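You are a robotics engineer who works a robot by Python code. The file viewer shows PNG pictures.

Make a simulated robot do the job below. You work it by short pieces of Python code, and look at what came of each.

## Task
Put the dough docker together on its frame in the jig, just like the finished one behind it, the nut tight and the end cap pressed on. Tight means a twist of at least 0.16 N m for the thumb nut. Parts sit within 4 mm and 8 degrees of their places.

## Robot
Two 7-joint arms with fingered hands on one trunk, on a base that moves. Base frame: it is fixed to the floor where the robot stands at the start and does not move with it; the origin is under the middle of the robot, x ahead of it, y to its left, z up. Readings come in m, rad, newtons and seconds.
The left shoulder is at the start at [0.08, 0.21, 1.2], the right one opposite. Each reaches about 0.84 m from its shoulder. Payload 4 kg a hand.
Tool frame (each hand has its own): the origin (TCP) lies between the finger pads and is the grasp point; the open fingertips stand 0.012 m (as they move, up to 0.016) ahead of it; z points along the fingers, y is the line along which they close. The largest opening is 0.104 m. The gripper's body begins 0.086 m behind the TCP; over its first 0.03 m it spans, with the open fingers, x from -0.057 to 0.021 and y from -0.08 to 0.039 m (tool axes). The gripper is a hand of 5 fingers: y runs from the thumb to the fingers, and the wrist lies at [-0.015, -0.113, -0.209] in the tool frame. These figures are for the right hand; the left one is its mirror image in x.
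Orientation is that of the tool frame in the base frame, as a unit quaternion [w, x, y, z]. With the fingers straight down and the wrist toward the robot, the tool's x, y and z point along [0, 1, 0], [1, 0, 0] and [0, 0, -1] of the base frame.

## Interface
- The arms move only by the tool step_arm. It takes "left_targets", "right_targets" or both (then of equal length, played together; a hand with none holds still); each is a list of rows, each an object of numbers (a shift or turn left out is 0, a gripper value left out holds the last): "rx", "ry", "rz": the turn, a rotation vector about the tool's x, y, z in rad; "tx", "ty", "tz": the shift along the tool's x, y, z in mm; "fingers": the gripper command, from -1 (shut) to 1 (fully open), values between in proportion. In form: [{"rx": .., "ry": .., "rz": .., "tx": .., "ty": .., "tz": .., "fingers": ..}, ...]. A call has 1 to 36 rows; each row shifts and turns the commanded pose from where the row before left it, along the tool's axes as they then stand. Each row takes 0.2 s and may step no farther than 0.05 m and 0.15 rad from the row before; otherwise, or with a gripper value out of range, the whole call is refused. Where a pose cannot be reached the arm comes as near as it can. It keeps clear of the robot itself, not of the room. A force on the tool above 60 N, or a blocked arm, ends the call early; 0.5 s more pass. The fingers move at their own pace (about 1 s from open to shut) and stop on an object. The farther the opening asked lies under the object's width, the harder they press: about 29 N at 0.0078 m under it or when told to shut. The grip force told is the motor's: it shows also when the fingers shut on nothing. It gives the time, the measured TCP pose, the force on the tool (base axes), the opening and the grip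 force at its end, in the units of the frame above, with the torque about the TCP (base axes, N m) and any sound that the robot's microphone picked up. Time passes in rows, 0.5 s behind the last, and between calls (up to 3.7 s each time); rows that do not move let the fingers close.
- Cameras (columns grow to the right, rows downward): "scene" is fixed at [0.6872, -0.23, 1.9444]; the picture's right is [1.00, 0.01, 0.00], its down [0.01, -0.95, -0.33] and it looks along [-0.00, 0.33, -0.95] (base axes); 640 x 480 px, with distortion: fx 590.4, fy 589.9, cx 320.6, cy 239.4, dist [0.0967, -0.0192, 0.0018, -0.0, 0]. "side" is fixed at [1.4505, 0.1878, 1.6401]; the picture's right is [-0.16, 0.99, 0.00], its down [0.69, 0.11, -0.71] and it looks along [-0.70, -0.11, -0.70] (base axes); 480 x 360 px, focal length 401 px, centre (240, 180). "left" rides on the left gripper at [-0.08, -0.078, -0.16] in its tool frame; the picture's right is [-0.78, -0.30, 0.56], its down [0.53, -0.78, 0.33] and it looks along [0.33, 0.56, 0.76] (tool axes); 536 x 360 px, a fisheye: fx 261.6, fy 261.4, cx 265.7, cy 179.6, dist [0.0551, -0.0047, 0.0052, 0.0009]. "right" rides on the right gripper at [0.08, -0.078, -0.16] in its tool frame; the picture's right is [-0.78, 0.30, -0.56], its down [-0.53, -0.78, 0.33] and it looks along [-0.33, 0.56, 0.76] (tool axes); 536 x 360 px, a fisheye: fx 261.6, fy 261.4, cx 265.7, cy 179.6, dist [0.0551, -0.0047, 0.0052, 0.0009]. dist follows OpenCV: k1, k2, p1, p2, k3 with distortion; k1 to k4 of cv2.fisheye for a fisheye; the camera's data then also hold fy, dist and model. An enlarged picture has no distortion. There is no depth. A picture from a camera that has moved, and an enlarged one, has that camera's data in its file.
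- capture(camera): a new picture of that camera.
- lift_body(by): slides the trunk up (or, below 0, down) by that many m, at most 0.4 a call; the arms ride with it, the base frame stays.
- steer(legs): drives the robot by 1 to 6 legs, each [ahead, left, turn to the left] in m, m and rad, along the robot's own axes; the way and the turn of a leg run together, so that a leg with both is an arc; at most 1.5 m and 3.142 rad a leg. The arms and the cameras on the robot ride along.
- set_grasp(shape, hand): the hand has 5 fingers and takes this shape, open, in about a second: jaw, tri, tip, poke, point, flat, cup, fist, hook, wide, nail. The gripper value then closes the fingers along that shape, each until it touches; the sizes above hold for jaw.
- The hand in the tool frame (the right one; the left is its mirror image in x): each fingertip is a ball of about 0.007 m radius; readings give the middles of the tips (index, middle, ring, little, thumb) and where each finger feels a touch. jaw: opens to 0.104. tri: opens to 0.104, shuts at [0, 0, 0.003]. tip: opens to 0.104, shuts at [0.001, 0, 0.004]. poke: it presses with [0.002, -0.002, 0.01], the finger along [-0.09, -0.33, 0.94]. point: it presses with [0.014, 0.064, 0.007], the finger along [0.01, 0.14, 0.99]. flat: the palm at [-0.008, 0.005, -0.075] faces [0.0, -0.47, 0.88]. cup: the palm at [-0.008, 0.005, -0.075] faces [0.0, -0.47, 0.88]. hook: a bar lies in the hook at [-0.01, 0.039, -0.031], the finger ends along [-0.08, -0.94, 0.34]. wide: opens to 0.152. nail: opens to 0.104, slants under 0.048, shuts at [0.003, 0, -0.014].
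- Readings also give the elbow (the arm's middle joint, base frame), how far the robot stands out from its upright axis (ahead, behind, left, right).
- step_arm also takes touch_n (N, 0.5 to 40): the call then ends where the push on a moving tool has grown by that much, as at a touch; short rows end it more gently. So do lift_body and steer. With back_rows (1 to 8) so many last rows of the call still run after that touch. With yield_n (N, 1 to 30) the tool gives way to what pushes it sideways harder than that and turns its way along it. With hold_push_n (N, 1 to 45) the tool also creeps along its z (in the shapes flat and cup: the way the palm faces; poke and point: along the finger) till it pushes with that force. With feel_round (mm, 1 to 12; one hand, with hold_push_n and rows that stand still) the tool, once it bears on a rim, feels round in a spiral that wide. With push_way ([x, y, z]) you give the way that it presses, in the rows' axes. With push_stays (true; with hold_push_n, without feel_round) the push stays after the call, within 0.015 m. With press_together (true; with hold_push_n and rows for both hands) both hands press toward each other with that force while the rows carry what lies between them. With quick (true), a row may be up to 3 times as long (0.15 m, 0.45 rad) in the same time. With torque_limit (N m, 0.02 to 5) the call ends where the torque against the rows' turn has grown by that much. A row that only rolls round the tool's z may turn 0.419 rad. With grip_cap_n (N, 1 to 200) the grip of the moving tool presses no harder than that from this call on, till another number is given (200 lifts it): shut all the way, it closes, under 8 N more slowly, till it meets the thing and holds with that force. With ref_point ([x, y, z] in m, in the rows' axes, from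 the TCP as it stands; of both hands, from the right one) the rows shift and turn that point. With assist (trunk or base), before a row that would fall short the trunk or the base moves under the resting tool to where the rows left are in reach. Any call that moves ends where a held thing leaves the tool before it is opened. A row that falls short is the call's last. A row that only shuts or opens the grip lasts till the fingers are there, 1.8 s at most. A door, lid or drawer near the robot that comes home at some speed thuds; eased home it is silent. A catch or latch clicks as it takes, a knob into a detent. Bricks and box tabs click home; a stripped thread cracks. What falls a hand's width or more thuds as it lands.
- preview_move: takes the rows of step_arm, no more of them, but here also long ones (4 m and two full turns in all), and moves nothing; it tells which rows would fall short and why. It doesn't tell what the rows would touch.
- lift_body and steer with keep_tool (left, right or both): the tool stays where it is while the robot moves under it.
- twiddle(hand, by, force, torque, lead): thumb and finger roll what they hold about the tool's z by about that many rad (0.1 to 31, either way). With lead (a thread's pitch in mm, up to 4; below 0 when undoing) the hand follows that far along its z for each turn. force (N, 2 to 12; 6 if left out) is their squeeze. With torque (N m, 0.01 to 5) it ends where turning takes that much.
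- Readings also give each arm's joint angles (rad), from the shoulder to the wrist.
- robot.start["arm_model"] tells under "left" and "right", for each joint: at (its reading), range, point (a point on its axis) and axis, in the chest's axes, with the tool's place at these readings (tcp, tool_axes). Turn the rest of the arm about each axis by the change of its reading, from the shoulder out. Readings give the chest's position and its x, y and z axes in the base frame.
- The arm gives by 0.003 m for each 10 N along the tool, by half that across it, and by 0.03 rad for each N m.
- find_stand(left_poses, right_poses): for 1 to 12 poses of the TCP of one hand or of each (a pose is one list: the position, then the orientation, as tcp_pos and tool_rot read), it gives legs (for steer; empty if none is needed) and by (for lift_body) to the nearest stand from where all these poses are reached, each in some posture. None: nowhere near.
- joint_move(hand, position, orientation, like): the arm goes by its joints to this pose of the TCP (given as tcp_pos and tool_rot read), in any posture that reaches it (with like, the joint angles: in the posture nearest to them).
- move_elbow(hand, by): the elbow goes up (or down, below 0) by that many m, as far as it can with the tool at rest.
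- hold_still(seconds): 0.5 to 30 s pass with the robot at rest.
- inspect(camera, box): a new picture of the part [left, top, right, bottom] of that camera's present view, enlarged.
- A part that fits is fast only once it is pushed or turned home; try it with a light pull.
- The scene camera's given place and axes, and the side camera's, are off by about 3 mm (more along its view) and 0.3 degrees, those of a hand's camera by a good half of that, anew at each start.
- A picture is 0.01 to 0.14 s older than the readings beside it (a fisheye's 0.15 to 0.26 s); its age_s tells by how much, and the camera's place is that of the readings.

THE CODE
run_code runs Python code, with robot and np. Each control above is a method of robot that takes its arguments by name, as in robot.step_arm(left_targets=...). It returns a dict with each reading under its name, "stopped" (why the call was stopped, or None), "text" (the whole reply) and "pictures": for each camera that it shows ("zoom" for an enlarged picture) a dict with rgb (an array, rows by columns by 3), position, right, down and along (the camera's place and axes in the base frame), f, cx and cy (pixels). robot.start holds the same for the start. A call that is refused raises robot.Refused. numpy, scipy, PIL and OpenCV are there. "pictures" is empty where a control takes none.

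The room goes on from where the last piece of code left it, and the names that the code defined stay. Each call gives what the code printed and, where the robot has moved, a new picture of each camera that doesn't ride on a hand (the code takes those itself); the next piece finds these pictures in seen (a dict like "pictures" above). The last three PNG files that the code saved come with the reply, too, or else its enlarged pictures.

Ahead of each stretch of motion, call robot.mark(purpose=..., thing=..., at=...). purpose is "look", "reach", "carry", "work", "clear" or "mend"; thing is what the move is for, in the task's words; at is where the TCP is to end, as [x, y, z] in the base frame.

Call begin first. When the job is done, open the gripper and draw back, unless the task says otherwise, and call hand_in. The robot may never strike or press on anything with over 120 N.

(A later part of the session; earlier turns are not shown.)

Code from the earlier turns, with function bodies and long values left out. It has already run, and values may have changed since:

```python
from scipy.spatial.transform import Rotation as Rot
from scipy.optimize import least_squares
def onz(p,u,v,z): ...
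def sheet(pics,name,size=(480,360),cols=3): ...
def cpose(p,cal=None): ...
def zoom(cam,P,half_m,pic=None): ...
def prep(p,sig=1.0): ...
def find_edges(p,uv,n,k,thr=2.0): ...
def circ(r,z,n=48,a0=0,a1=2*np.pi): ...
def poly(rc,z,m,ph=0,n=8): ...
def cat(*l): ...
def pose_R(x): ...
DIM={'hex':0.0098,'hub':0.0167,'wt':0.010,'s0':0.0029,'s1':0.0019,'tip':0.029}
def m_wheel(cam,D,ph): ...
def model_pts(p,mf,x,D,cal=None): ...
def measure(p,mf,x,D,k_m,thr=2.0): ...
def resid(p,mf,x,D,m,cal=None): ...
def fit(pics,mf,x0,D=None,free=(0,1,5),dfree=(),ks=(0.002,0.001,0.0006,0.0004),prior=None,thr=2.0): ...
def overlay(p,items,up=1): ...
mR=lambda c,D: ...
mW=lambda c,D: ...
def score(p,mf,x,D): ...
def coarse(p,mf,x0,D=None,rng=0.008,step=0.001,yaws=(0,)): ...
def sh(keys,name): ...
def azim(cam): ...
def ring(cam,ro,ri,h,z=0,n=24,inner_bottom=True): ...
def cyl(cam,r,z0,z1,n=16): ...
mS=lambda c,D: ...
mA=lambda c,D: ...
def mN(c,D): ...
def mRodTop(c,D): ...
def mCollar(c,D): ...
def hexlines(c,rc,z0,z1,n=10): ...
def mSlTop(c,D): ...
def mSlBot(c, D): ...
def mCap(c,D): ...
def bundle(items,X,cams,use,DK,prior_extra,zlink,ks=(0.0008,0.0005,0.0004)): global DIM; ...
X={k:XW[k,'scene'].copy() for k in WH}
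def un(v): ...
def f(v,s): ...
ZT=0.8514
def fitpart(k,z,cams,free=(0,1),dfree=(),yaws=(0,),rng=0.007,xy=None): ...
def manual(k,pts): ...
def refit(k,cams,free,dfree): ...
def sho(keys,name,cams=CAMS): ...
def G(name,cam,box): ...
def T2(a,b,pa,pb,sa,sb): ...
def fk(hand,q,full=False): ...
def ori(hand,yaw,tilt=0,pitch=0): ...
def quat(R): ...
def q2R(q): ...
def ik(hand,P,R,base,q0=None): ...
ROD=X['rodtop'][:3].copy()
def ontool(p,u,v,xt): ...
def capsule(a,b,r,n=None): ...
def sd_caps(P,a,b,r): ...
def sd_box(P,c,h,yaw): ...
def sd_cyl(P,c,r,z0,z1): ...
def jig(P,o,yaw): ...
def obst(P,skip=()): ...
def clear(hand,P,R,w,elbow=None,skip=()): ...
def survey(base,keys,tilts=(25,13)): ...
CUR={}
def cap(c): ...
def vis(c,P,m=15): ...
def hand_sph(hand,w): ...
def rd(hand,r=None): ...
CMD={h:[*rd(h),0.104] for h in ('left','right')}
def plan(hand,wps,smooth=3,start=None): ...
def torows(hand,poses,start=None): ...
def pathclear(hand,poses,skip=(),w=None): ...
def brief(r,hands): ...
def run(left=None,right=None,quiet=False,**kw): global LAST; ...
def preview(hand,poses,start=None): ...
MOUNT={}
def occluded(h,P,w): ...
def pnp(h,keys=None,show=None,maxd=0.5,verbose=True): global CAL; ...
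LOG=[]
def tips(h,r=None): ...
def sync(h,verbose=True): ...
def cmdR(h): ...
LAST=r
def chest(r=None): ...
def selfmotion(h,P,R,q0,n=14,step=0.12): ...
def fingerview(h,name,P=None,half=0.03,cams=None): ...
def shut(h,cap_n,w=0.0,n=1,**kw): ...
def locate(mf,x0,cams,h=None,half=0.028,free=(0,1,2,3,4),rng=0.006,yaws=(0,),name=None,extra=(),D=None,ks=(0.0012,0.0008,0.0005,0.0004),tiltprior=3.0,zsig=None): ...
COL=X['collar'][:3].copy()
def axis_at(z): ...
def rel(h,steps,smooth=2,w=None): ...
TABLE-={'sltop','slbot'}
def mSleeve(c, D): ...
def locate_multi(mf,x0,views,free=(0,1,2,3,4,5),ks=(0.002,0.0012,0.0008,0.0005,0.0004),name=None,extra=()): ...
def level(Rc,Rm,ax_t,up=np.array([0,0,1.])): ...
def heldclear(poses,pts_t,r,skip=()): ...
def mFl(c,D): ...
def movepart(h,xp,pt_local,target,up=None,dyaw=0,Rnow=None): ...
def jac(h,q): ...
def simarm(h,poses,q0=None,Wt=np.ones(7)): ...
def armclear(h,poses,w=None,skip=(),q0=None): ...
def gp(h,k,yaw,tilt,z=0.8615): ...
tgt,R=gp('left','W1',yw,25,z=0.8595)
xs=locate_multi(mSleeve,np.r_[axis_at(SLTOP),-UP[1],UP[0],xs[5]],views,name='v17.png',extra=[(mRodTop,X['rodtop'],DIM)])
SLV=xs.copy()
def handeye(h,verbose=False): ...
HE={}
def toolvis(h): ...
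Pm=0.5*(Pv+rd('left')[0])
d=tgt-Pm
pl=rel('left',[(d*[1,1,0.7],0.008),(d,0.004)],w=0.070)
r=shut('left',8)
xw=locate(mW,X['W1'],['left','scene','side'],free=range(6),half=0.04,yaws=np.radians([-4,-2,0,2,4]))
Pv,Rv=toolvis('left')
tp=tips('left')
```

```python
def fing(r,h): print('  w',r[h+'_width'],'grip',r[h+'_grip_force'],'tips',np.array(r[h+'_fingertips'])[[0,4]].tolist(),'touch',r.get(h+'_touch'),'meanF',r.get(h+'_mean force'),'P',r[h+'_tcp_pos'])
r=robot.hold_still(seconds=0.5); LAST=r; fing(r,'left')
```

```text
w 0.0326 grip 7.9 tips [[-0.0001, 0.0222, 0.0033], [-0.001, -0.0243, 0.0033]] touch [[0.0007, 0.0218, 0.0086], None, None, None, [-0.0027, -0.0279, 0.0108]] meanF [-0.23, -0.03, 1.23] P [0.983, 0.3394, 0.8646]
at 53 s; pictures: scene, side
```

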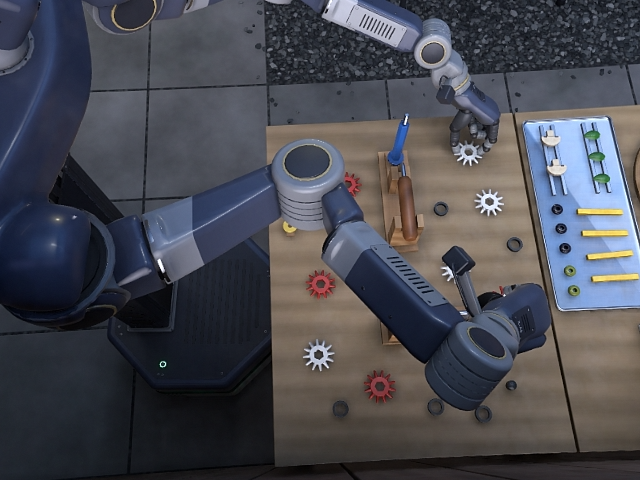

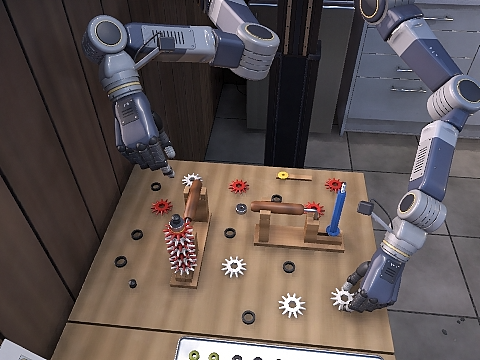

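```python
robot.mark(purpose='carry',thing='first white wheel',at=[0.831,0.305,1.065])
r=run(left=rel('left',[([0,0,0.02],0.006)])); fing(r,'left')
Rc,C=pnp('left'); Pv,Rv=toolvis('left')
xw=locate(mW,np.r_[Pv+Rv@[-0.0006,-0.001,0.0044],0,0,xw[5]],['left','scene','side'],free=range(6),half=0.04,yaws=np.radians([-4,-2,0,2,4]),name='v20.png',tiltprior=0.5)
print('wheel top in tool',Rv.T@(xw[:3]-Pv))
```

```text
t=53.9 stopped=None
 left: P=[0.9819 0.3382 0.884 ] P-cmd=[-1.7 -0.5 -0.3] rot-cmd=[-0.3  1.9  5.3] F=[-0.2, 1.0, 0.3] w=0.0316 grip=3.1 elbow=[0.6057, 0.5519, 1.1451]
  > left_touch: [[0.0012, 0.023, 0.0097], -, -, -, [-0.0028, -0.0282, 0.0121]]
  w 0.0316 grip 3.1 tips [[-0.0001, 0.0222, 0.0033], [-0.0009, -0.0251, 0.0029]] touch [[0.0012, 0.023, 0.0097], None, None, None, [-0.0028, -0.0282, 0.0121]] meanF None P [0.9819, 0.3382, 0.884]
 pnp left [ 0.79 -0.7   0.61 -0.91  1.    1.39] sd [0.65 0.59 0.4  0.13 0.2  0.16] {'S2': 0.04, 'W2': 0.06, 'S4': 0.09, 'W3': 0.07}
 locate [0.9833 0.3341 0.8792] tilt/yaw deg [-3.5  1.   7.1] [('left', (28, 144, 0.164)), ('scene', (117, 144, 0.051)), ('side', (103, 144, 0.055))]
wheel top in tool [-0.0018 -0.0006  0.0047]
at 54 s; pictures: scene, side, v20.png
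```

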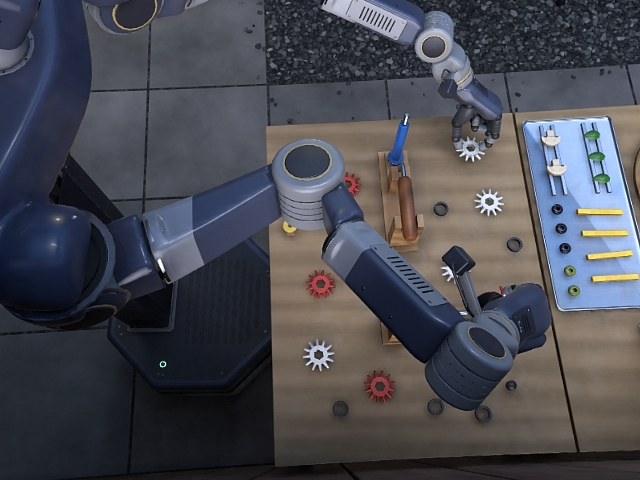

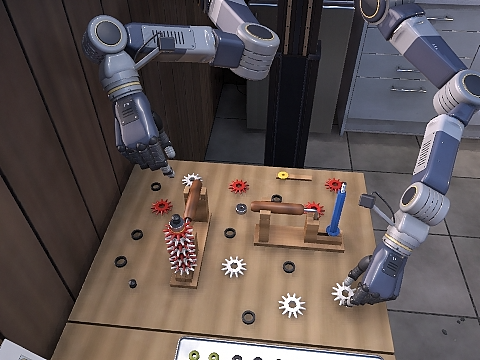

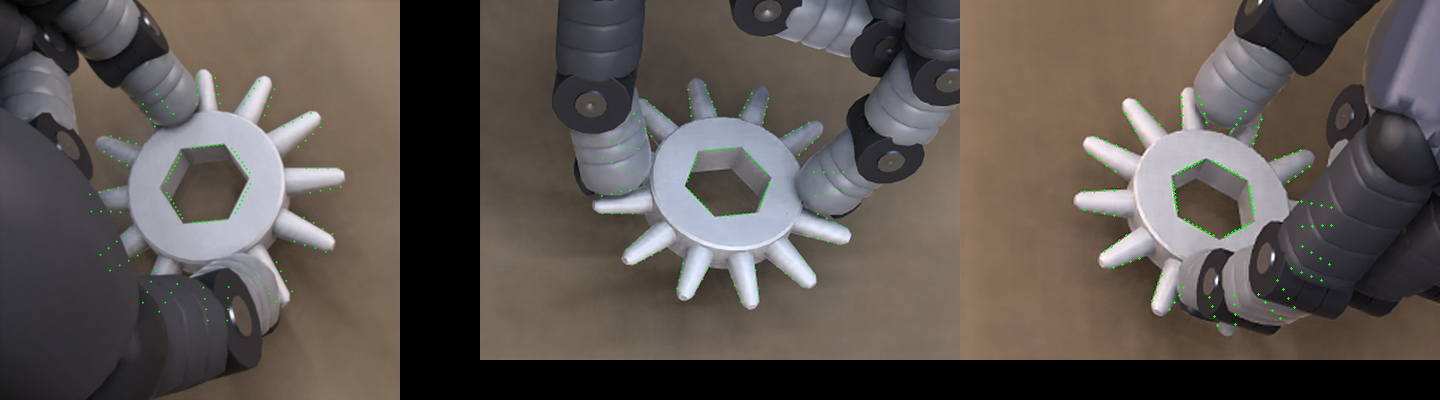

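```python
def in_cam(h,mf,x0,half=0.04,free=range(6),yaws=(0,)):
    cap(h); z=zoom(h,x0[:3],half,CUR[h]); x=coarse(z,mf,x0,rng=0.004,step=0.0005,yaws=yaws)
    x,_,q,_=fit([z],mf,x,free=free,ks=(0.0012,0.0008,0.0005,0.0004),prior=lambda y:(y[3:5]-x0[3:5])*0.5)
    Rc,C=cpose(z); Rt=HE[h][1].T@Rc; pt=Rt@(x[:3]-C)+HE[h][0]
    return x,pt,Rt@pose_R(x),q
x1,p1,R1_,q=in_cam('left',mW,xw); print(p1*1000,np.degrees(x1[3:]),q)
r=robot.hold_still(seconds=1.0); LAST=r; fing(r,'left')
x2,p2,R2_,q=in_cam('left',mW,xw); print(p2*1000,np.degrees(x2[3:]),q)
xw=locate(mW,xw,['scene','side'],free=range(6),half=0.04,tiltprior=0.5)
```

```text
[-0.5418  0.3233  5.6803] [-4.1376  0.9754  7.0951] [(96, 144, 0.04)]
  w 0.0316 grip 4.0 tips [[-0.0001, 0.0222, 0.0033], [-0.0009, -0.0251, 0.0029]] touch [[0.0008, 0.023, 0.0102], None, None, None, [-0.0034, -0.0281, 0.012]] meanF [-0.03, 0.04, -0.23] P [0.9821, 0.3383, 0.8839]
[-0.5842  0.2803  5.5863] [-4.0496  1.0262  7.1114] [(100, 144, 0.039)]
 locate [0.9834 0.3343 0.8791] tilt/yaw deg [-3.5  1.1  7.1] [('scene', (118, 144, 0.052)), ('side', (106, 144, 0.059))]
at 55 s; pictures: scene, side, 394_zoom.png, 395_zoom.png, 396_zoom.png
```

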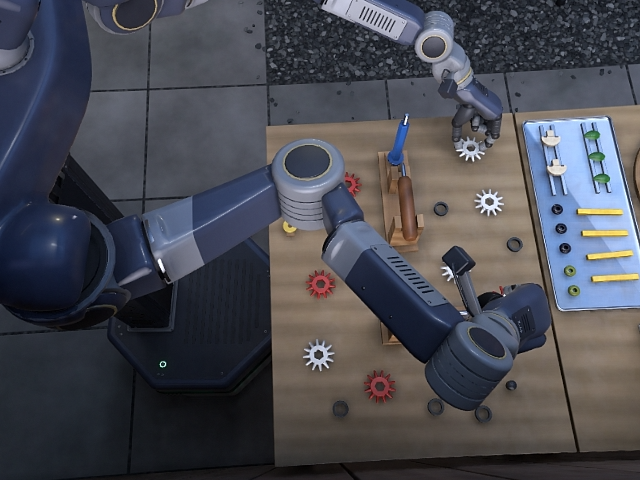

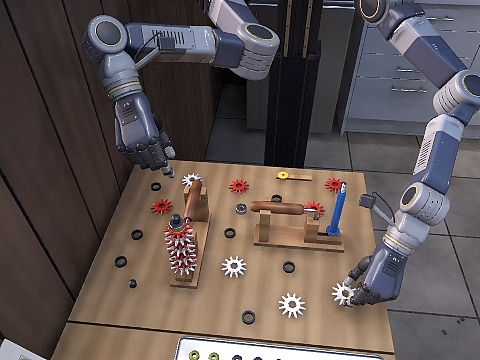

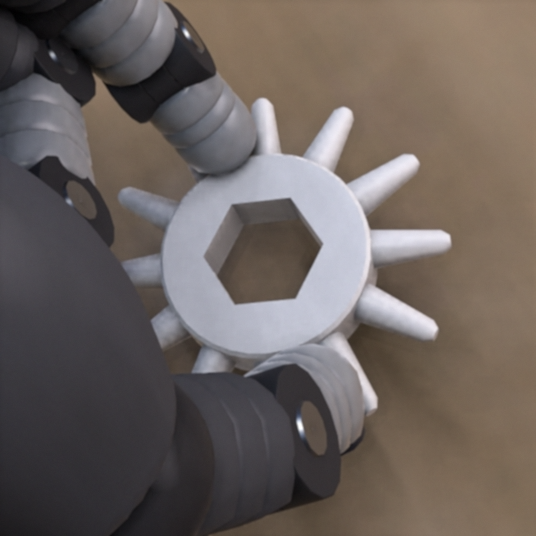

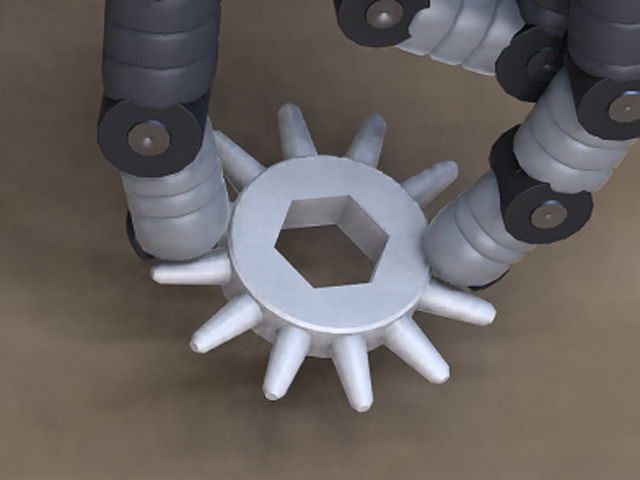

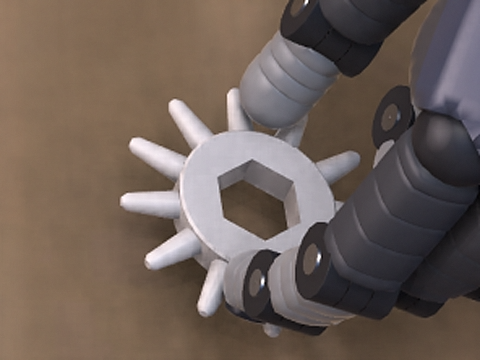

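```python
for t in (18,20,21.5,23,25):
    print(t,[round(clear('left',np.r_[ROD[:2],z]-ori('left',-17,t)@[0,0,0.0045],ori('left',-17,t),0.034,None,('stack','jig'))[0]*1000,1) for z in (1.0,0.97,0.95,0.93,0.905)])
def wrap(a,p): return (a+p/2)%p-p/2
def slv_at(z): a=pose_R(SLV)[:,2]; return SLV[:3]+a*(z-SLV[2])/a[2]
UPS=pose_R(SLV)[:,2]
def carry_plan(h,Pn,Rn,via=(),lift=0.0,ztop=None,approach=None):
    """to the pose Pn over the axle, coming down on it from above"""
    P,R,w=CMD[h]; zt=ROD[2]+0.027 if ztop is None else ztop
    hi=np.r_[Pn[:2],max(zt,Pn[2]+0.006)]; wps=[]
    if lift: wps.append((P+[0,0,lift],None,None,0.008))
    wps+=[(np.array(v[0],float),v[1],None,0.032) for v in via]
    last=wps[-1][0] if wps else P; u=(last-hi)*[1,1,0]; u/=np.linalg.norm(u)
    wps+=[(hi+u*0.05+[0,0,0.008],Rn,None,0.032),(hi+[0,0,0.006],Rn,None,0.02),(hi-[0,0,0.004],Rn,None,0.008),(Pn,Rn,None,0.012)]
    return plan(h,wps)
CMD['left'][0]=rd('left')[0]
dy=wrap(SLV[5]-xw[5],np.pi/3)
Pn,Rn=movepart('left',xw,[0,0,-0.009],slv_at(SLV[2]+0.004),UPS,dy)
pl=carry_plan('left',Pn,Rn,via=[([0.945,0.345,1.02],None)])
def partclear(h,poses,pt_t,r,skip=()):
    an=np.linspace(0,2*np.pi,12,endpoint=False); out=[]
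    for i,(P,R,w) in enumerate(poses):
        c=P+R@pt_t
        if np.hypot(*(c-ROD)[:2])<0.003: continue
        Q=np.vstack([c+np.c_[rr*np.cos(an),rr*np.sin(an),0*an] for rr in (r,r*0.66,r*0.33)])
        d={k:v.min() for k,v in obst(Q,skip).items()}; k=min(d,key=d.get); out.append((round(float(d[k])*1000,1),k,i))
    return min(out)
print(np.degrees(dy),len(pl),pathclear('left',pl,w=0.034),partclear('left',pl,np.array([0.004,0,0.013]),0.029),armclear('left',pl))
for p in pl[-9:]: print(np.round((p[0]-Pn)*1000,1))
```

```text
18 [np.float64(2.0), np.float64(2.0), np.float64(2.0), np.float64(0.8), np.float64(0.8)]
20 [np.float64(2.7), np.float64(2.7), np.float64(2.7), np.float64(2.7), np.float64(2.7)]
21.5 [np.float64(3.2), np.float64(3.2), np.float64(3.2), np.float64(3.2), np.float64(3.2)]
23 [np.float64(3.7), np.float64(3.7), np.float64(3.7), np.float64(3.7), np.float64(3.7)]
25 [np.float64(4.3), np.float64(4.3), np.float64(4.3), np.float64(4.3), np.float64(4.3)]
-9.497257575964314 16 (np.float64(9.6), 'rod', 15, 16) (17.3, 'rod', 10) ((103, 'rod', 0), 'err', np.float64(0.0), 'elbow', array([0.54, 0.64, 1.25]), 'q', array([ 1.02,  1.5 , -1.65,  1.76,  1.46, -0.77,  0.59]))
[58.6 18.9 32.4]
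[38.2 12.3 43. ]
[19.   6.1 43.8]
[ 5.   1.6 41.1]
[-0.   0.  34.4]
[-0.   0.  23.9]
[-0.  0. 12.]
[-0.   0.   3.1]
[-0.  0.  0.]
at 55 s; pictures: none, as the robot has not moved
```

```python
def expect(h,xp,old):
    """pose of the held part after the hand moved from the readings old"""
    P0_,R0_=old; P1,R1=rd(h); A=R1@R0_.T; Rp=A@pose_R(xp); z=Rp[:,2]
    tilt=np.cross([0,0,1],z); n=np.linalg.norm(tilt); tilt=tilt/max(n,1e-9)*np.arcsin(n); Rz=Rot.from_rotvec(tilt).as_matrix().T@Rp
    return np.r_[P1+A@(xp[:3]-P0_),tilt[:2],np.arctan2(Rz[1,0],Rz[0,0])]
def mShaft(c,D,z0=-0.03,z1=-0.11): return hexlines(c,D['sl_c'],z0,z1,30)
old=rd('left')
robot.mark(purpose='carry',thing='first white wheel',at=list(map(float,Pn)))
r=run(left=pl); fing(r,'left')
Rc,C=pnp('left')
xw=locate(mW,expect('left',xw,old),['scene','side'],free=range(6),half=0.04,tiltprior=0.5,rng=0.004,name='v21.png',extra=[(mSleeve,SLV,DIM)])
def report(xp,h_):
    b=xp[:3]+pose_R(xp)@[0,0,-h_]; e=b-slv_at(b[2]); print(' bottom off axis mm',np.round(e[:2]*1000,2),'over sleeve top',round((b[2]-SLV[2])*1000,1),'over collar',round((b[2]-COL[2])*1000,1),'yaw err',round(np.degrees(wrap(xp[5]-SLV[5],np.pi/3)),1),'tilt',np.round(np.degrees(xp[3:5]),1))
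report(xw,0.009)
x2,p2,R2_,q=in_cam('left',mW,xw); print(x2[:3],p2*1000,np.degrees(x2[3:]),q)
sheet([overlay(zoom(c,xw[:3],0.035,CUR[c] if c=='left' else None),[(mW,xw,DIM),(mSleeve,SLV,DIM)]) for c in ('left','scene','side')],'v21.png',size=(560,480),cols=3)
```

```text
t=56.5 stopped=stopped in row 6 (left hand): the held thing left the tool; the commanded pose is now the measured one
 left: P=[0.9559 0.3433 0.9858] P-cmd=[125.9  35.3 -57.4] rot-cmd=[-65.3  21.9 163.1] F=[1.0, -0.4, 0.5] w=0.0178 grip=0.1 elbow=[0.5898, 0.5986, 1.2049]
  > heard: thud
  w 0.0178 grip 0.1 tips [[0.0, 0.0151, 0.0042], [-0.0002, -0.0172, 0.0038]] touch None meanF None P [0.9559, 0.3433, 0.9858]
 pnp left [ 8.89 -2.43 -0.17 -1.3  -3.34 -0.43] sd [1.   0.92 0.48 0.28 0.4  0.27] {'S2': 0.14, 'W2': 0.1, 'W3': 0.09, 'S4': 0.16}
  coarse disagree [ 0.0026  0.0025 -0.0029] [0.0012 0.0012]
 locate [0.9594 0.3391 0.98  ] tilt/yaw deg [-1.5  3.6  6.8] [('scene', (25, 144, 0.093)), ('side', (24, 144, 0.146))]
 bottom off axis mm [128.09  34.22] over sleeve top -54.2 over collar 82.0 yaw err 9.2 tilt [-1.5  3.6]
[0.9576 0.3435 0.9893] [ 1.2008  0.5888 -2.2286] [-3.7217  8.9703  8.555 ] [(20, 144, 0.146)]
at 57 s; pictures: scene, side, v21.png
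```

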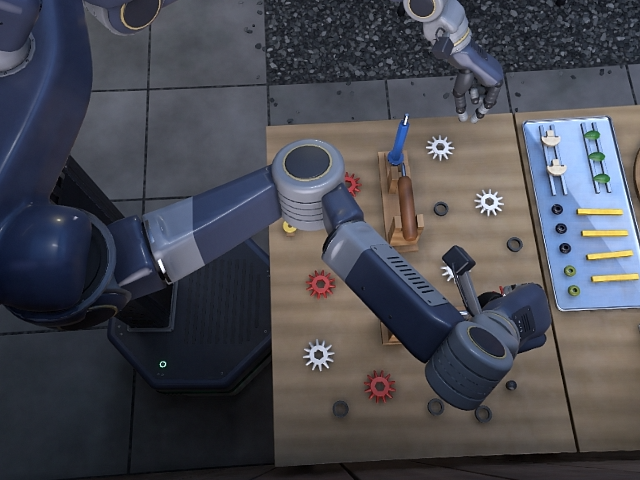

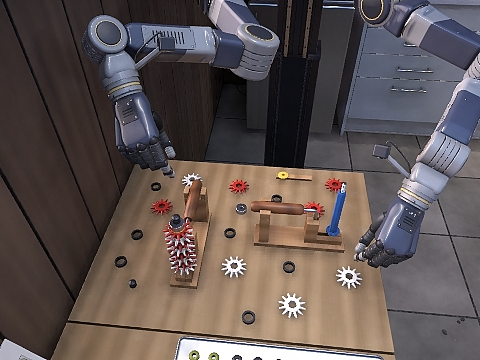

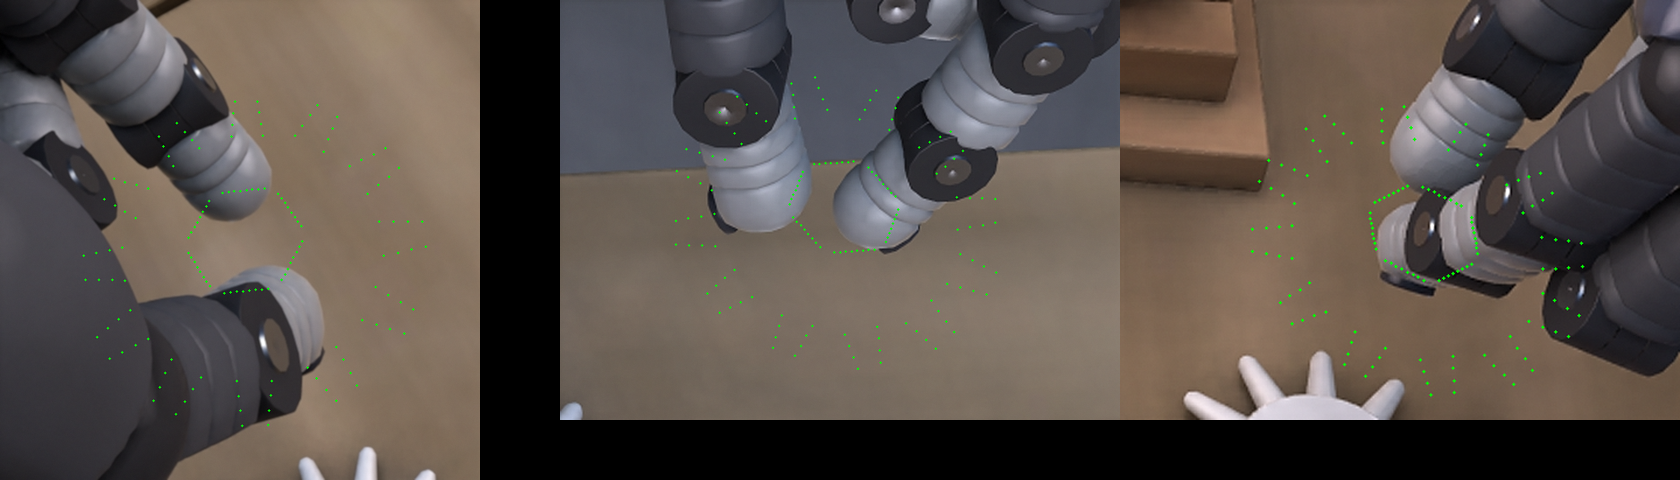

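```python
LOG.pop()
def run(left=None,right=None,quiet=False,**kw):
    global LAST
    pl={h:list(p) for h,p in (('left',left),('right',right)) if p is not None}; n=max(len(p) for p in pl.values())
    for h in pl: pl[h]+= [pl[h][-1]]*(n-len(pl[h]))
    r=robot.step_arm(**{h+'_targets':torows(h,p) for h,p in pl.items()},**kw); LAST=r
    for h,p in pl.items():
        if r['stopped']:
            CMD[h]=[*rd(h),p[-1][2]]
        else:
            CMD[h]=list(p[-1])
            if 'hold_push_n' in kw or 'yield_n' in kw: CMD[h][0]=rd(h)[0]
    if not quiet or r['stopped']: brief(r,pl)
    return r
CMD['left']=[*rd('left'),0.0]; sync('left')
c=onz(seen['scene'],440,147,0.8604)
x=locate(mW,[c[0]-0.0012,c[1],0.8604,0,0,0],['scene','side'],free=(0,1,2,5),half=0.04,yaws=np.radians(np.arange(0,60,2)),name='v22.png'); X['W1']=x; TABLE.add('W1')
for yw in np.degrees(x[5])-15-30*np.arange(-1,4):
    P,R=gp('left','W1',yw,24); print(round(yw,1),'at rod',round(yw+np.degrees(wrap(SLV[5]-x[5],np.pi/3)),1),clear('left',P,R,0.07),clear('left',P+[0,0,0.05],R,0.07))
```

```text
sync left cmdR-tracked [ 2.6 -2.1  2. ] meas-cmdR [-2.6  2.1 -2. ]
 locate [0.9273 0.3464 0.8605] tilt/yaw deg [ 0.   0.  58.1] [('scene', (143, 144, 0.046)), ('side', (141, 144, 0.042))]
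73.1 at rod 72.6 (np.float64(-0.04985158343377795), 'rod') (np.float64(-0.04455158343377795), 'rod')
43.1 at rod 42.6 (np.float64(-0.006252298745590523), 'rod') (np.float64(0.0010950543150305692), 'rod')
13.1 at rod 12.6 (np.float64(-0.00912130189784311), 'rod') (np.float64(0.02853791980865263), 'rod')
-16.9 at rod -17.4 (np.float64(0.023590763020762698), 'jig') (np.float64(0.041513182621807775), 'stack')
-46.9 at rod -47.4 (np.float64(0.04443216896033635), 'jig') (np.float64(0.06191874448833389), 'stack')
at 57 s; pictures: scene, side, v22.png
```

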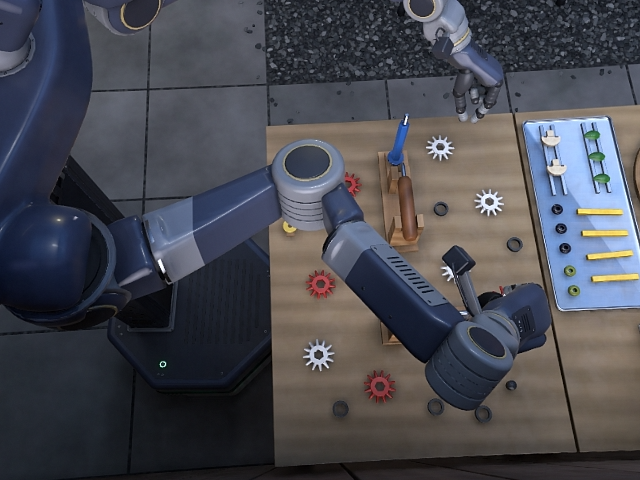

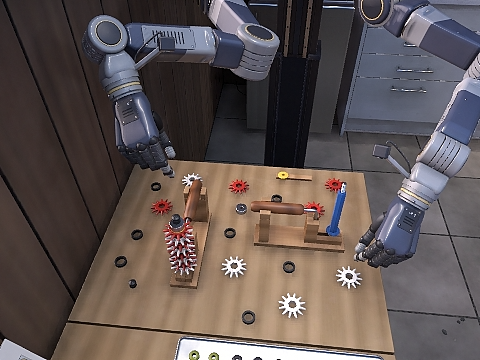

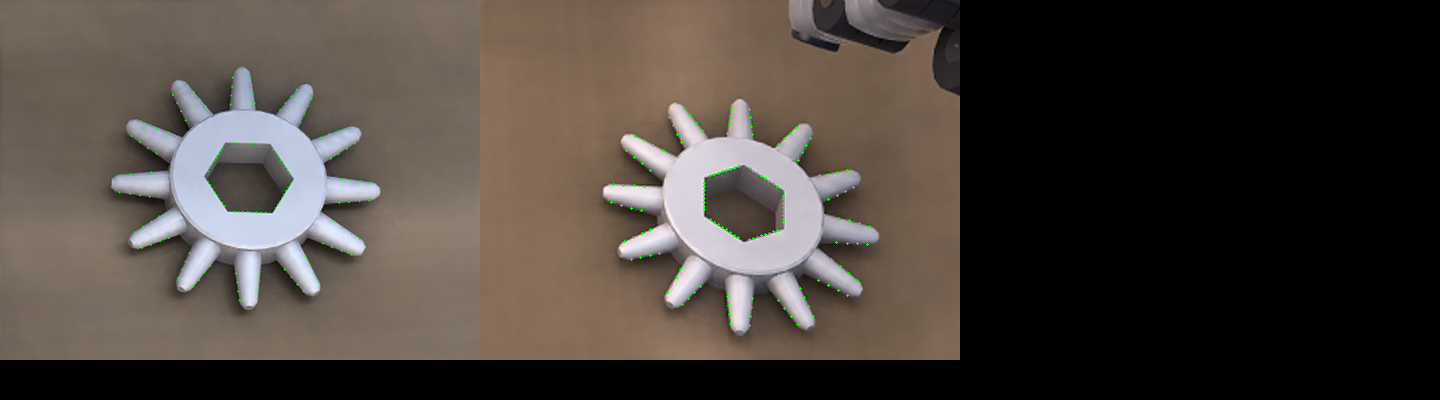

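```python
TILT=22
yw=np.degrees(X['W1'][5])-75
tgt,R=gp('left','W1',yw,TILT,z=0.8590)
pl=plan('left',[(tgt+[0.006,0.002,0.05],R,0.064,0.022),(tgt+[0,0,0.012],R,0.064,0.012)])
print(tgt,len(pl),pathclear('left',pl),armclear('left',pl))
robot.mark(purpose='mend',thing='first white wheel',at=list(map(float,tgt)))
r=run(left=pl); fing(r,'left')
Rc,C=pnp('left'); Pv,Rv=toolvis('left'); print(Pv-tgt,rd('left')[0]-tgt)
fingerview('left','v23.png',P=X['W1'][:3],half=0.05)
```

```text
[0.9276 0.3477 0.8622] 9 (np.float64(25.7), 'rod', 8, 9) ((110, 'rod', 8), 'err', np.float64(0.0), 'elbow', array([0.58, 0.58, 1.14]), 'q', array([ 0.77,  1.12, -1.63,  1.03,  1.68, -0.66, -0.13]))
t=59.3 stopped=None
 left: P=[0.9264 0.3469 0.8734] P-cmd=[-1.2 -0.8 -0.8] rot-cmd=[-1.4 -1.   5.8] F=[0.6, -0.9, 0.3] w=0.0646 grip=0.1 elbow=[0.5738, 0.5818, 1.135]
  w 0.0646 grip 0.1 tips [[0.0005, 0.0388, 0.0038], [-0.0008, -0.0394, 0.003]] touch None meanF None P [0.9264, 0.3469, 0.8734]
 pnp left [-0.57 -1.28  1.02 -0.16  1.53  2.18] sd [0.21 0.45 0.21 0.1  0.07 0.07] {'W1': 0.05, 'R2': 0.08, 'S2': 0.07, 'W2': 0.08, 'W3': 0.07, 'S4': 0.1}
[-0.     -0.0017  0.0118] [-0.0012 -0.0008  0.0112]
at 59 s; pictures: scene, side, v23.png
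```

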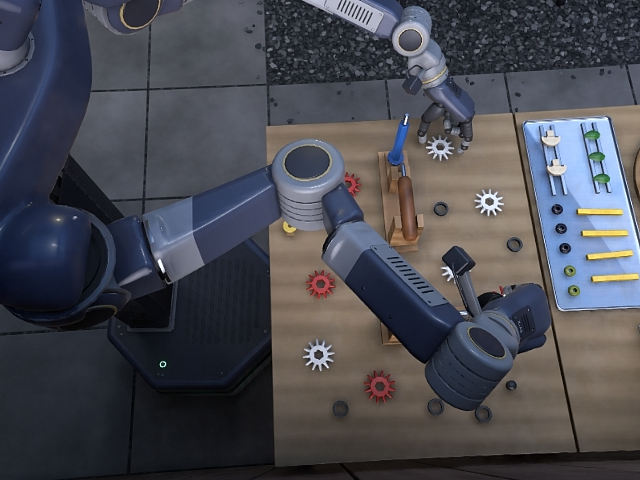

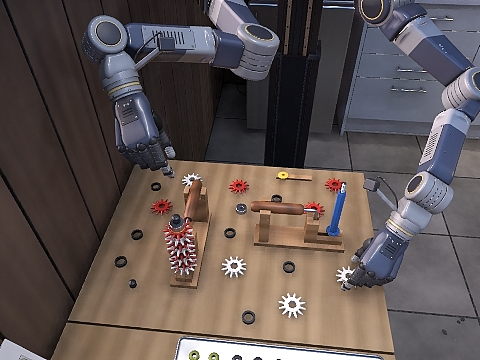

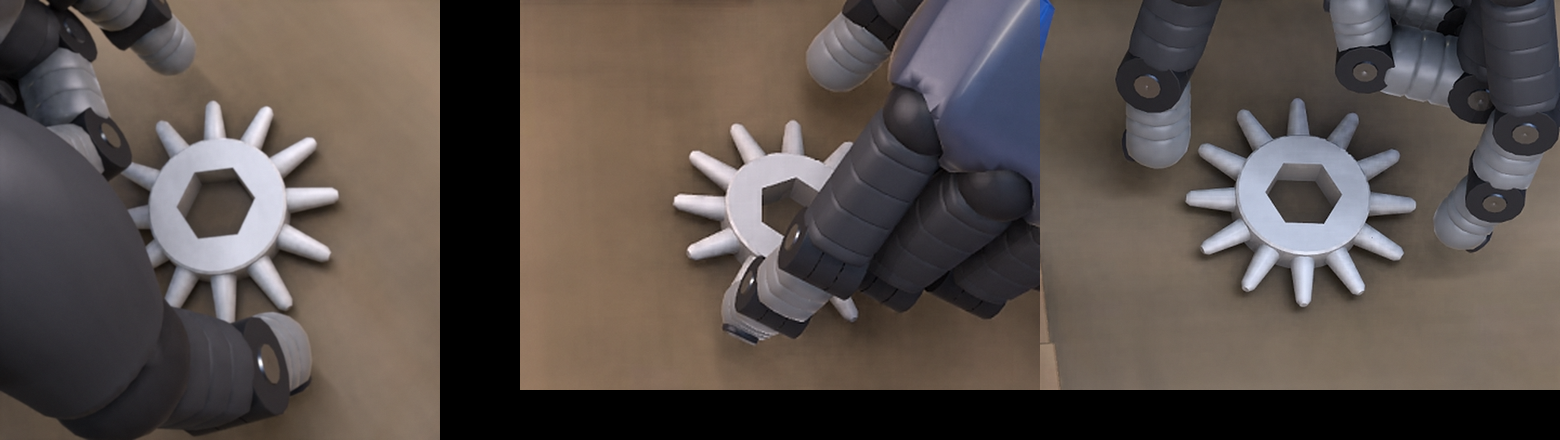

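```python
def mBall(dirv,key):
    def mf(c,D):
        v=c/np.linalg.norm(c); a=dirv-v*(dirv@v); a/=np.linalg.norm(a); b=np.cross(v,a); an=np.linspace(-1.45,1.45,30)[:,None]
        return D[key]*(np.cos(an)*a+np.sin(an)*b),-np.sin(an)*a+np.cos(an)*b
    return mf
DIM.update(bi=0.0065,bt=0.0075)
def balls(h,cams,name=None,dfree=True):
    Pv,Rv=toolvis(h); tp=np.array(LAST[h+'_fingertips'])[[0,4]]@Rv.T+Pv; out=[]; ims=[]
    for t,key in zip(tp,('bi','bt')):
        zs=[zoom(c,t,0.016,CUR[c] if c in ('left','right') else None) for c in cams]; mf=mBall(Rv[:,2],key)
        x,D,q,_=fit(zs,mf,np.r_[t,0,0,0],free=(0,1,2),dfree=(key,) if dfree else (),ks=(0.002,0.0012,0.0008,0.0005)); out.append(x[:3])
        print(' ',key,x[:3],'in tool',np.round(Rv.T@(x[:3]-Pv)*1000,1),'r',round(D[key]*1000,2),q); ims+=[overlay(z,[(mf,x,D)]) for z in zs]
    if name: sheet(ims,name,size=(360,300),cols=len(cams))
    return np.array(out)
B=balls('left',('left','scene','side'),'v24.png')
print(B.mean(0)-X['W1'][:3],np.degrees(np.arctan2(*(B[0]-B[1])[[1,0]])),yw)
```

```text
bi [0.9639 0.333  0.8713] in tool [-0.8 38.5  3.4] r 7.08 [(20, 30, 0.11), (19, 30, 0.104), (18, 30, 0.107)]
  bt [0.8891 0.356  0.8718] in tool [ -0.6 -39.7   2.4] r 7.88 [(15, 30, 0.11), (24, 30, 0.064), (25, 30, 0.061)]
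[-0.0008 -0.002   0.0111] -17.132889437868215 -16.88126560948256
at 59 s; pictures: v24.png
```

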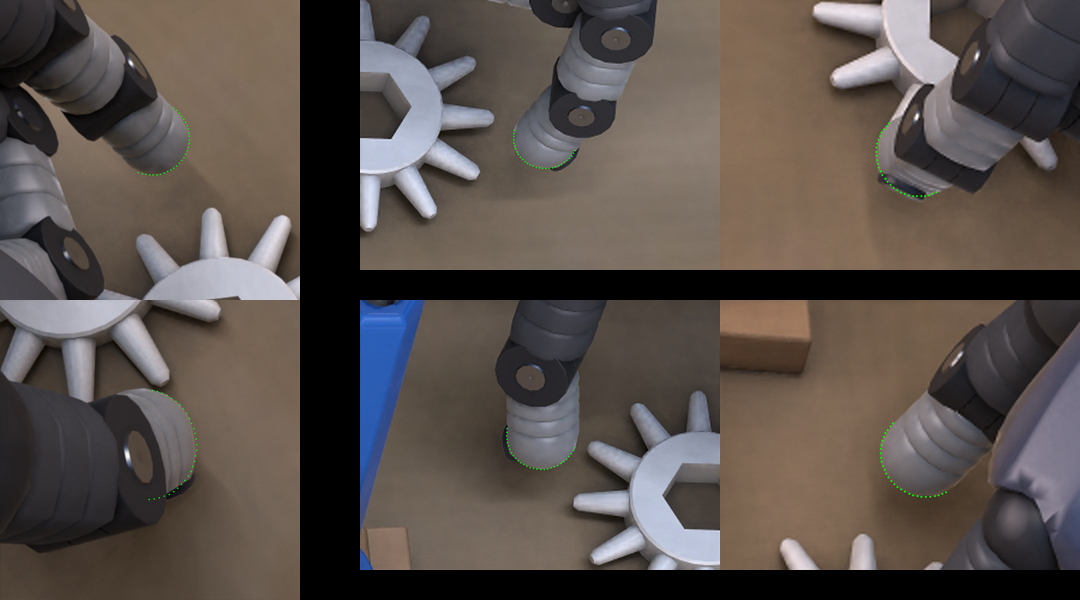

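```python
DIM.update(bi=0.007,bt=0.0079)
d=np.r_[(X['W1'][:3]-B.mean(0))[:2],ZT+0.0105-B[1,2]]
r=run(left=rel('left',[(d*[1,1,0.6],0.005),(d,0.004)],smooth=1,w=0.061),quiet=True)
def down_t(h): return [float(a) for a in CMD[h][1].T@[0,0,-1.]]
P,R,w=CMD['left']
r=run(left=[(P,R,w)]*3,hold_push_n=3,push_way=down_t('left')); fing(r,'left')
TABLE.discard('W1')
P,R,w=CMD['left']
r=run(left=[(P,R,0.0)]*3,hold_push_n=3,push_way=down_t('left'),grip_cap_n=3); fing(r,'left')
Rc,C=pnp('left')
xw=locate(mW,X['W1'],['scene','side','left'],free=range(6),half=0.045,yaws=np.radians([-4,-2,0,2,4]),name='v25.png')
B=balls('left',('left','scene','side'),dfree=False); print(np.round((B-np.r_[xw[:2],ZT])*1000,1))
```

```text
t=60.9 stopped=None
 left: P=[0.9282 0.3494 0.8627] P-cmd=[0. 0. 0.] rot-cmd=[-0.3 -1.1 -1.6] F=[1.2, 0.6, 3.8] w=0.062 grip=0.0 elbow=[0.5711, 0.5795, 1.1285]
  > left_touch: [-, -, -, -, [0.0054, -0.0423, 0.0113]]
  w 0.062 grip 0.0 tips [[-0.0002, 0.0367, 0.004], [-0.0008, -0.0394, 0.003]] touch [None, None, None, None, [0.0054, -0.0423, 0.0113]] meanF [-0.11, 0.3, 1.04] P [0.9282, 0.3494, 0.8627]
t=62.2 stopped=None
 left: P=[0.9281 0.3489 0.8631] P-cmd=[0. 0. 0.] rot-cmd=[-0.3 -1.1 -1.6] F=[0.0, -0.3, 5.4] w=0.0369 grip=0.0 elbow=[0.5711, 0.5795, 1.1285]
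  > left_touch: [[0.0038, 0.0254, 0.0109], -, -, -, [0.0003, -0.0298, 0.0094]]
  w 0.0369 grip 0.0 tips [[-0.0004, 0.0246, 0.0053], [-0.0012, -0.0312, 0.0037]] touch [[0.0038, 0.0254, 0.0109], None, None, None, [0.0003, -0.0298, 0.0094]] meanF [-0.02, 0.05, 3.38] P [0.9281, 0.3489, 0.8631]
 pnp left [ 1.91 -2.22  2.16 -0.17 -0.04  2.03] sd [0.59 0.59 0.36 0.16 0.16 0.18] {'S2': 0.07, 'W2': 0.07, 'W3': 0.07, 'S4': 0.09}
 locate [0.9256 0.346  0.8607] tilt/yaw deg [-0.9  0.3 58. ] [('scene', (63, 144, 0.15)), ('side', (87, 144, 0.056)), ('left', (64, 144, 0.129))]
  bi [0.9525 0.3377 0.8599] in tool [-1.1 25.5  3.8] r 7.0 [(16, 30, 0.119), (12, 30, 0.161), (19, 30, 0.114)]
  bt [0.8978 0.3546 0.8606] in tool [ -1.3 -31.7   3. ] r 7.9 [(10, 30, 0.175), (17, 30, 0.114), (22, 30, 0.071)]
[[ 26.9  -8.3   8.5]
 [-27.7   8.6   9.2]]
at 62 s; pictures: scene, side, v25.png
```

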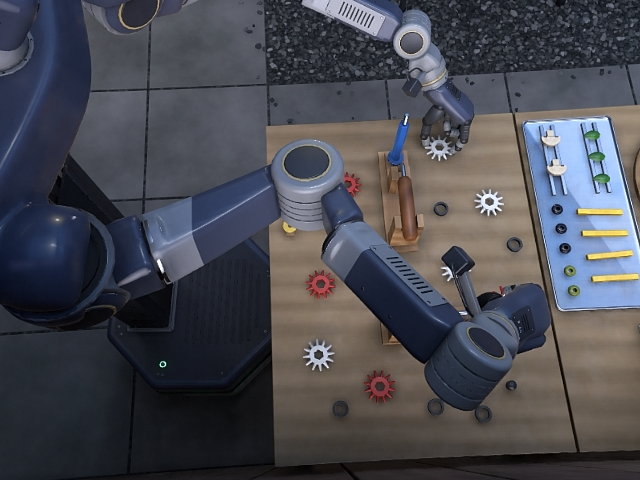

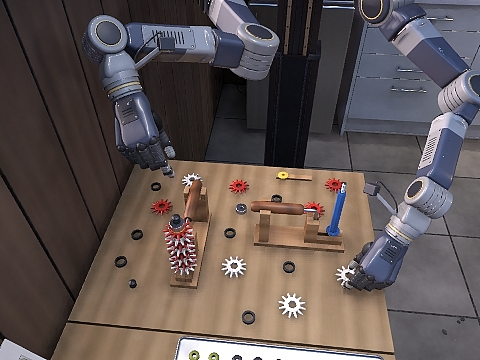

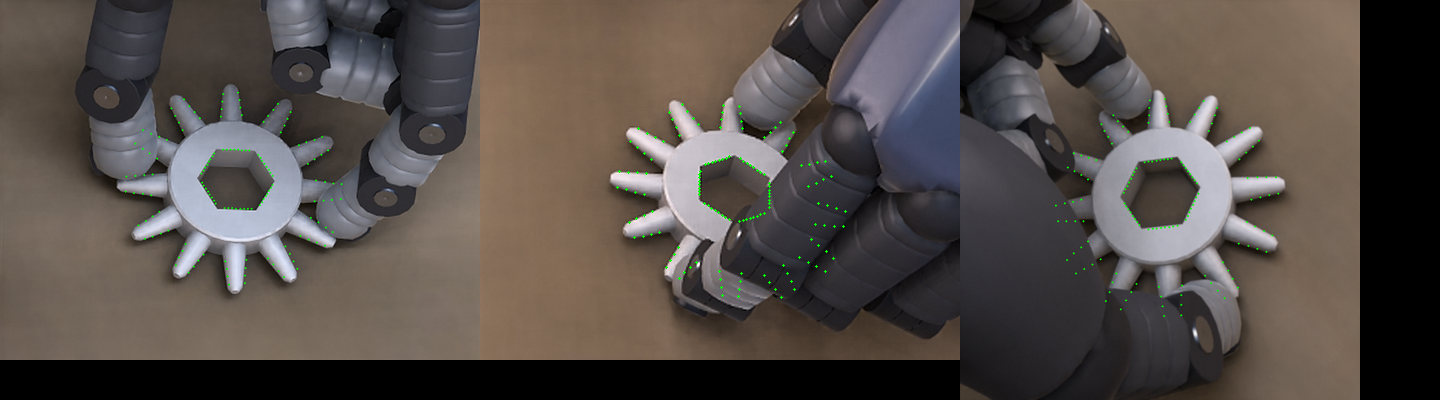

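```python
r=robot.hold_still(seconds=0.5); LAST=r; fing(r,'left')
Rc,C=pnp('left')
xw=locate(mW,xw,['scene','side','left'],free=range(6),half=0.035,yaws=np.radians([-4,-2,0,2,4]))
B=balls('left',('left','scene','side'),dfree=False,name='v26.png'); print(np.round((B-np.r_[xw[:2],ZT])*1000,1),np.hypot(*(B-xw[:3]).T[:2]))
```

```text
w 0.0263 grip 0.0 tips [[0.0014, 0.0207, 0.0048], [0.0004, -0.03, 0.0034]] touch [[0.0026, 0.0198, 0.0097], None, None, None, [0.0013, -0.0277, 0.0078]] meanF [0.88, -0.37, 5.1] P [0.9285, 0.3483, 0.8628]
 pnp left [ 1.93 -0.77  1.15 -0.59  0.62 -0.13] sd [0.59 0.59 0.36 0.16 0.16 0.18] {'S2': 0.07, 'W2': 0.08, 'W3': 0.07, 'S4': 0.1}
 locate [0.925  0.3461 0.8604] tilt/yaw deg [-0.1 -0.2 58. ] [('scene', (107, 144, 0.075)), ('side', (82, 144, 0.05)), ('left', (55, 144, 0.156))]
  bi [0.9495 0.3388 0.8597] in tool [-0.5 21.5  4.4] r 7.0 [(13, 30, 0.155), (19, 30, 0.091), (15, 30, 0.149)]
  bt [0.9    0.3539 0.8601] in tool [ -0.9 -30.3   3.8] r 7.9 [(15, 30, 0.095), (21, 30, 0.092), (21, 30, 0.095)]
[[ 24.5  -7.3   8.3]
 [-25.    7.8   8.7]] [0.0256 0.0262]
at 63 s; pictures: scene, side, v26.png
```

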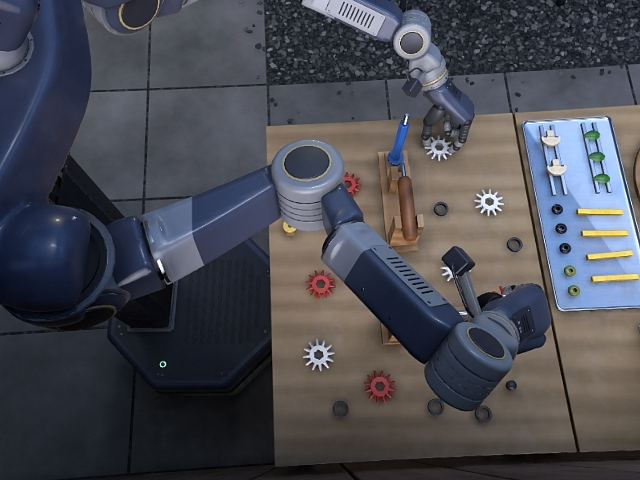

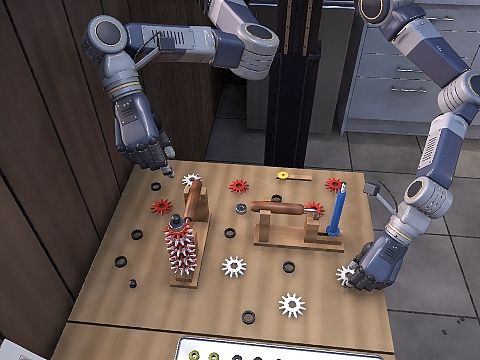

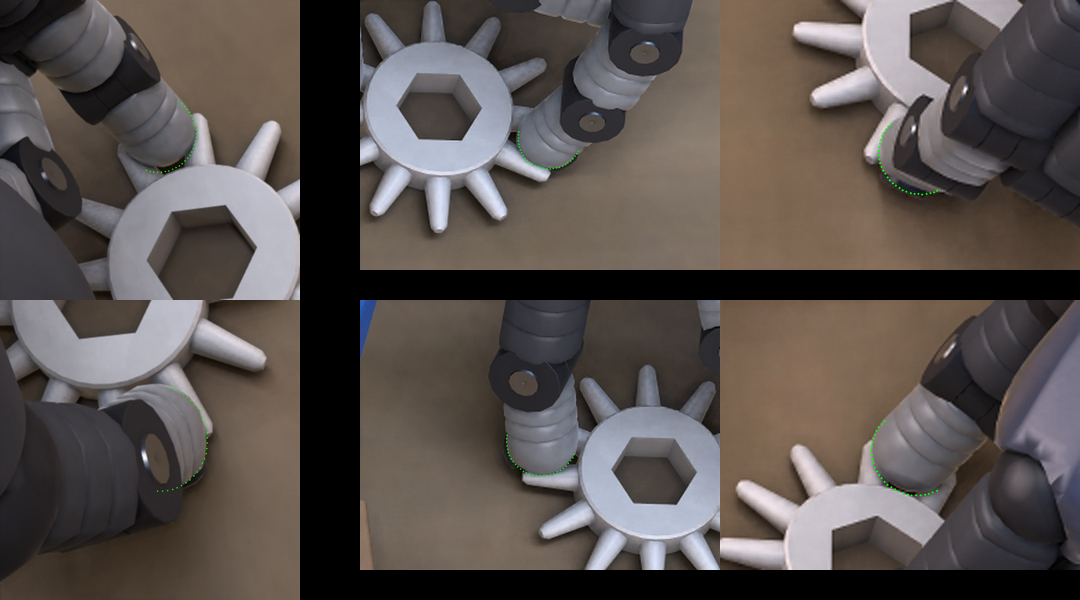

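```python
r=robot.hold_still(seconds=0.6); LAST=r; fing(r,'left')
cap('left')
xw=locate(mW,xw,['scene','side'],free=range(6),half=0.035,yaws=np.radians([-4,-2,0,2,4]))
B=balls('left',('scene','side'),dfree=False,name='v27.png'); print(np.round((B-np.r_[xw[:2],ZT])*1000,1),np.hypot(*(B-xw[:3]).T[:2]))
```

```text
w 0.0201 grip 3.1 tips [[-0.0003, 0.0156, 0.0055], [0.0008, -0.0337, 0.0025]] touch [[-0.0007, 0.0131, 0.0086], None, None, None, [-0.0001, -0.034, 0.0096]] meanF [0.85, -0.18, 5.76] P [0.929, 0.3488, 0.8633]
 locate [0.9209 0.3477 0.8602] tilt/yaw deg [ 0.3 -0.2 56.5] [('scene', (124, 144, 0.045)), ('side', (76, 144, 0.065))]
  bi [0.9437 0.3392 0.8614] in tool [-2.4 15.8  3.3] r 7.0 [(20, 30, 0.124), (10, 30, 0.175)]
  bt [0.8975 0.3557 0.8608] in tool [ -0.2 -33.2   2.7] r 7.9 [(20, 30, 0.076), (14, 30, 0.128)]
[[ 22.7  -8.5  10. ]
 [-23.4   8.    9.4]] [0.0243 0.0248]
at 63 s; pictures: scene, side, v27.png
```

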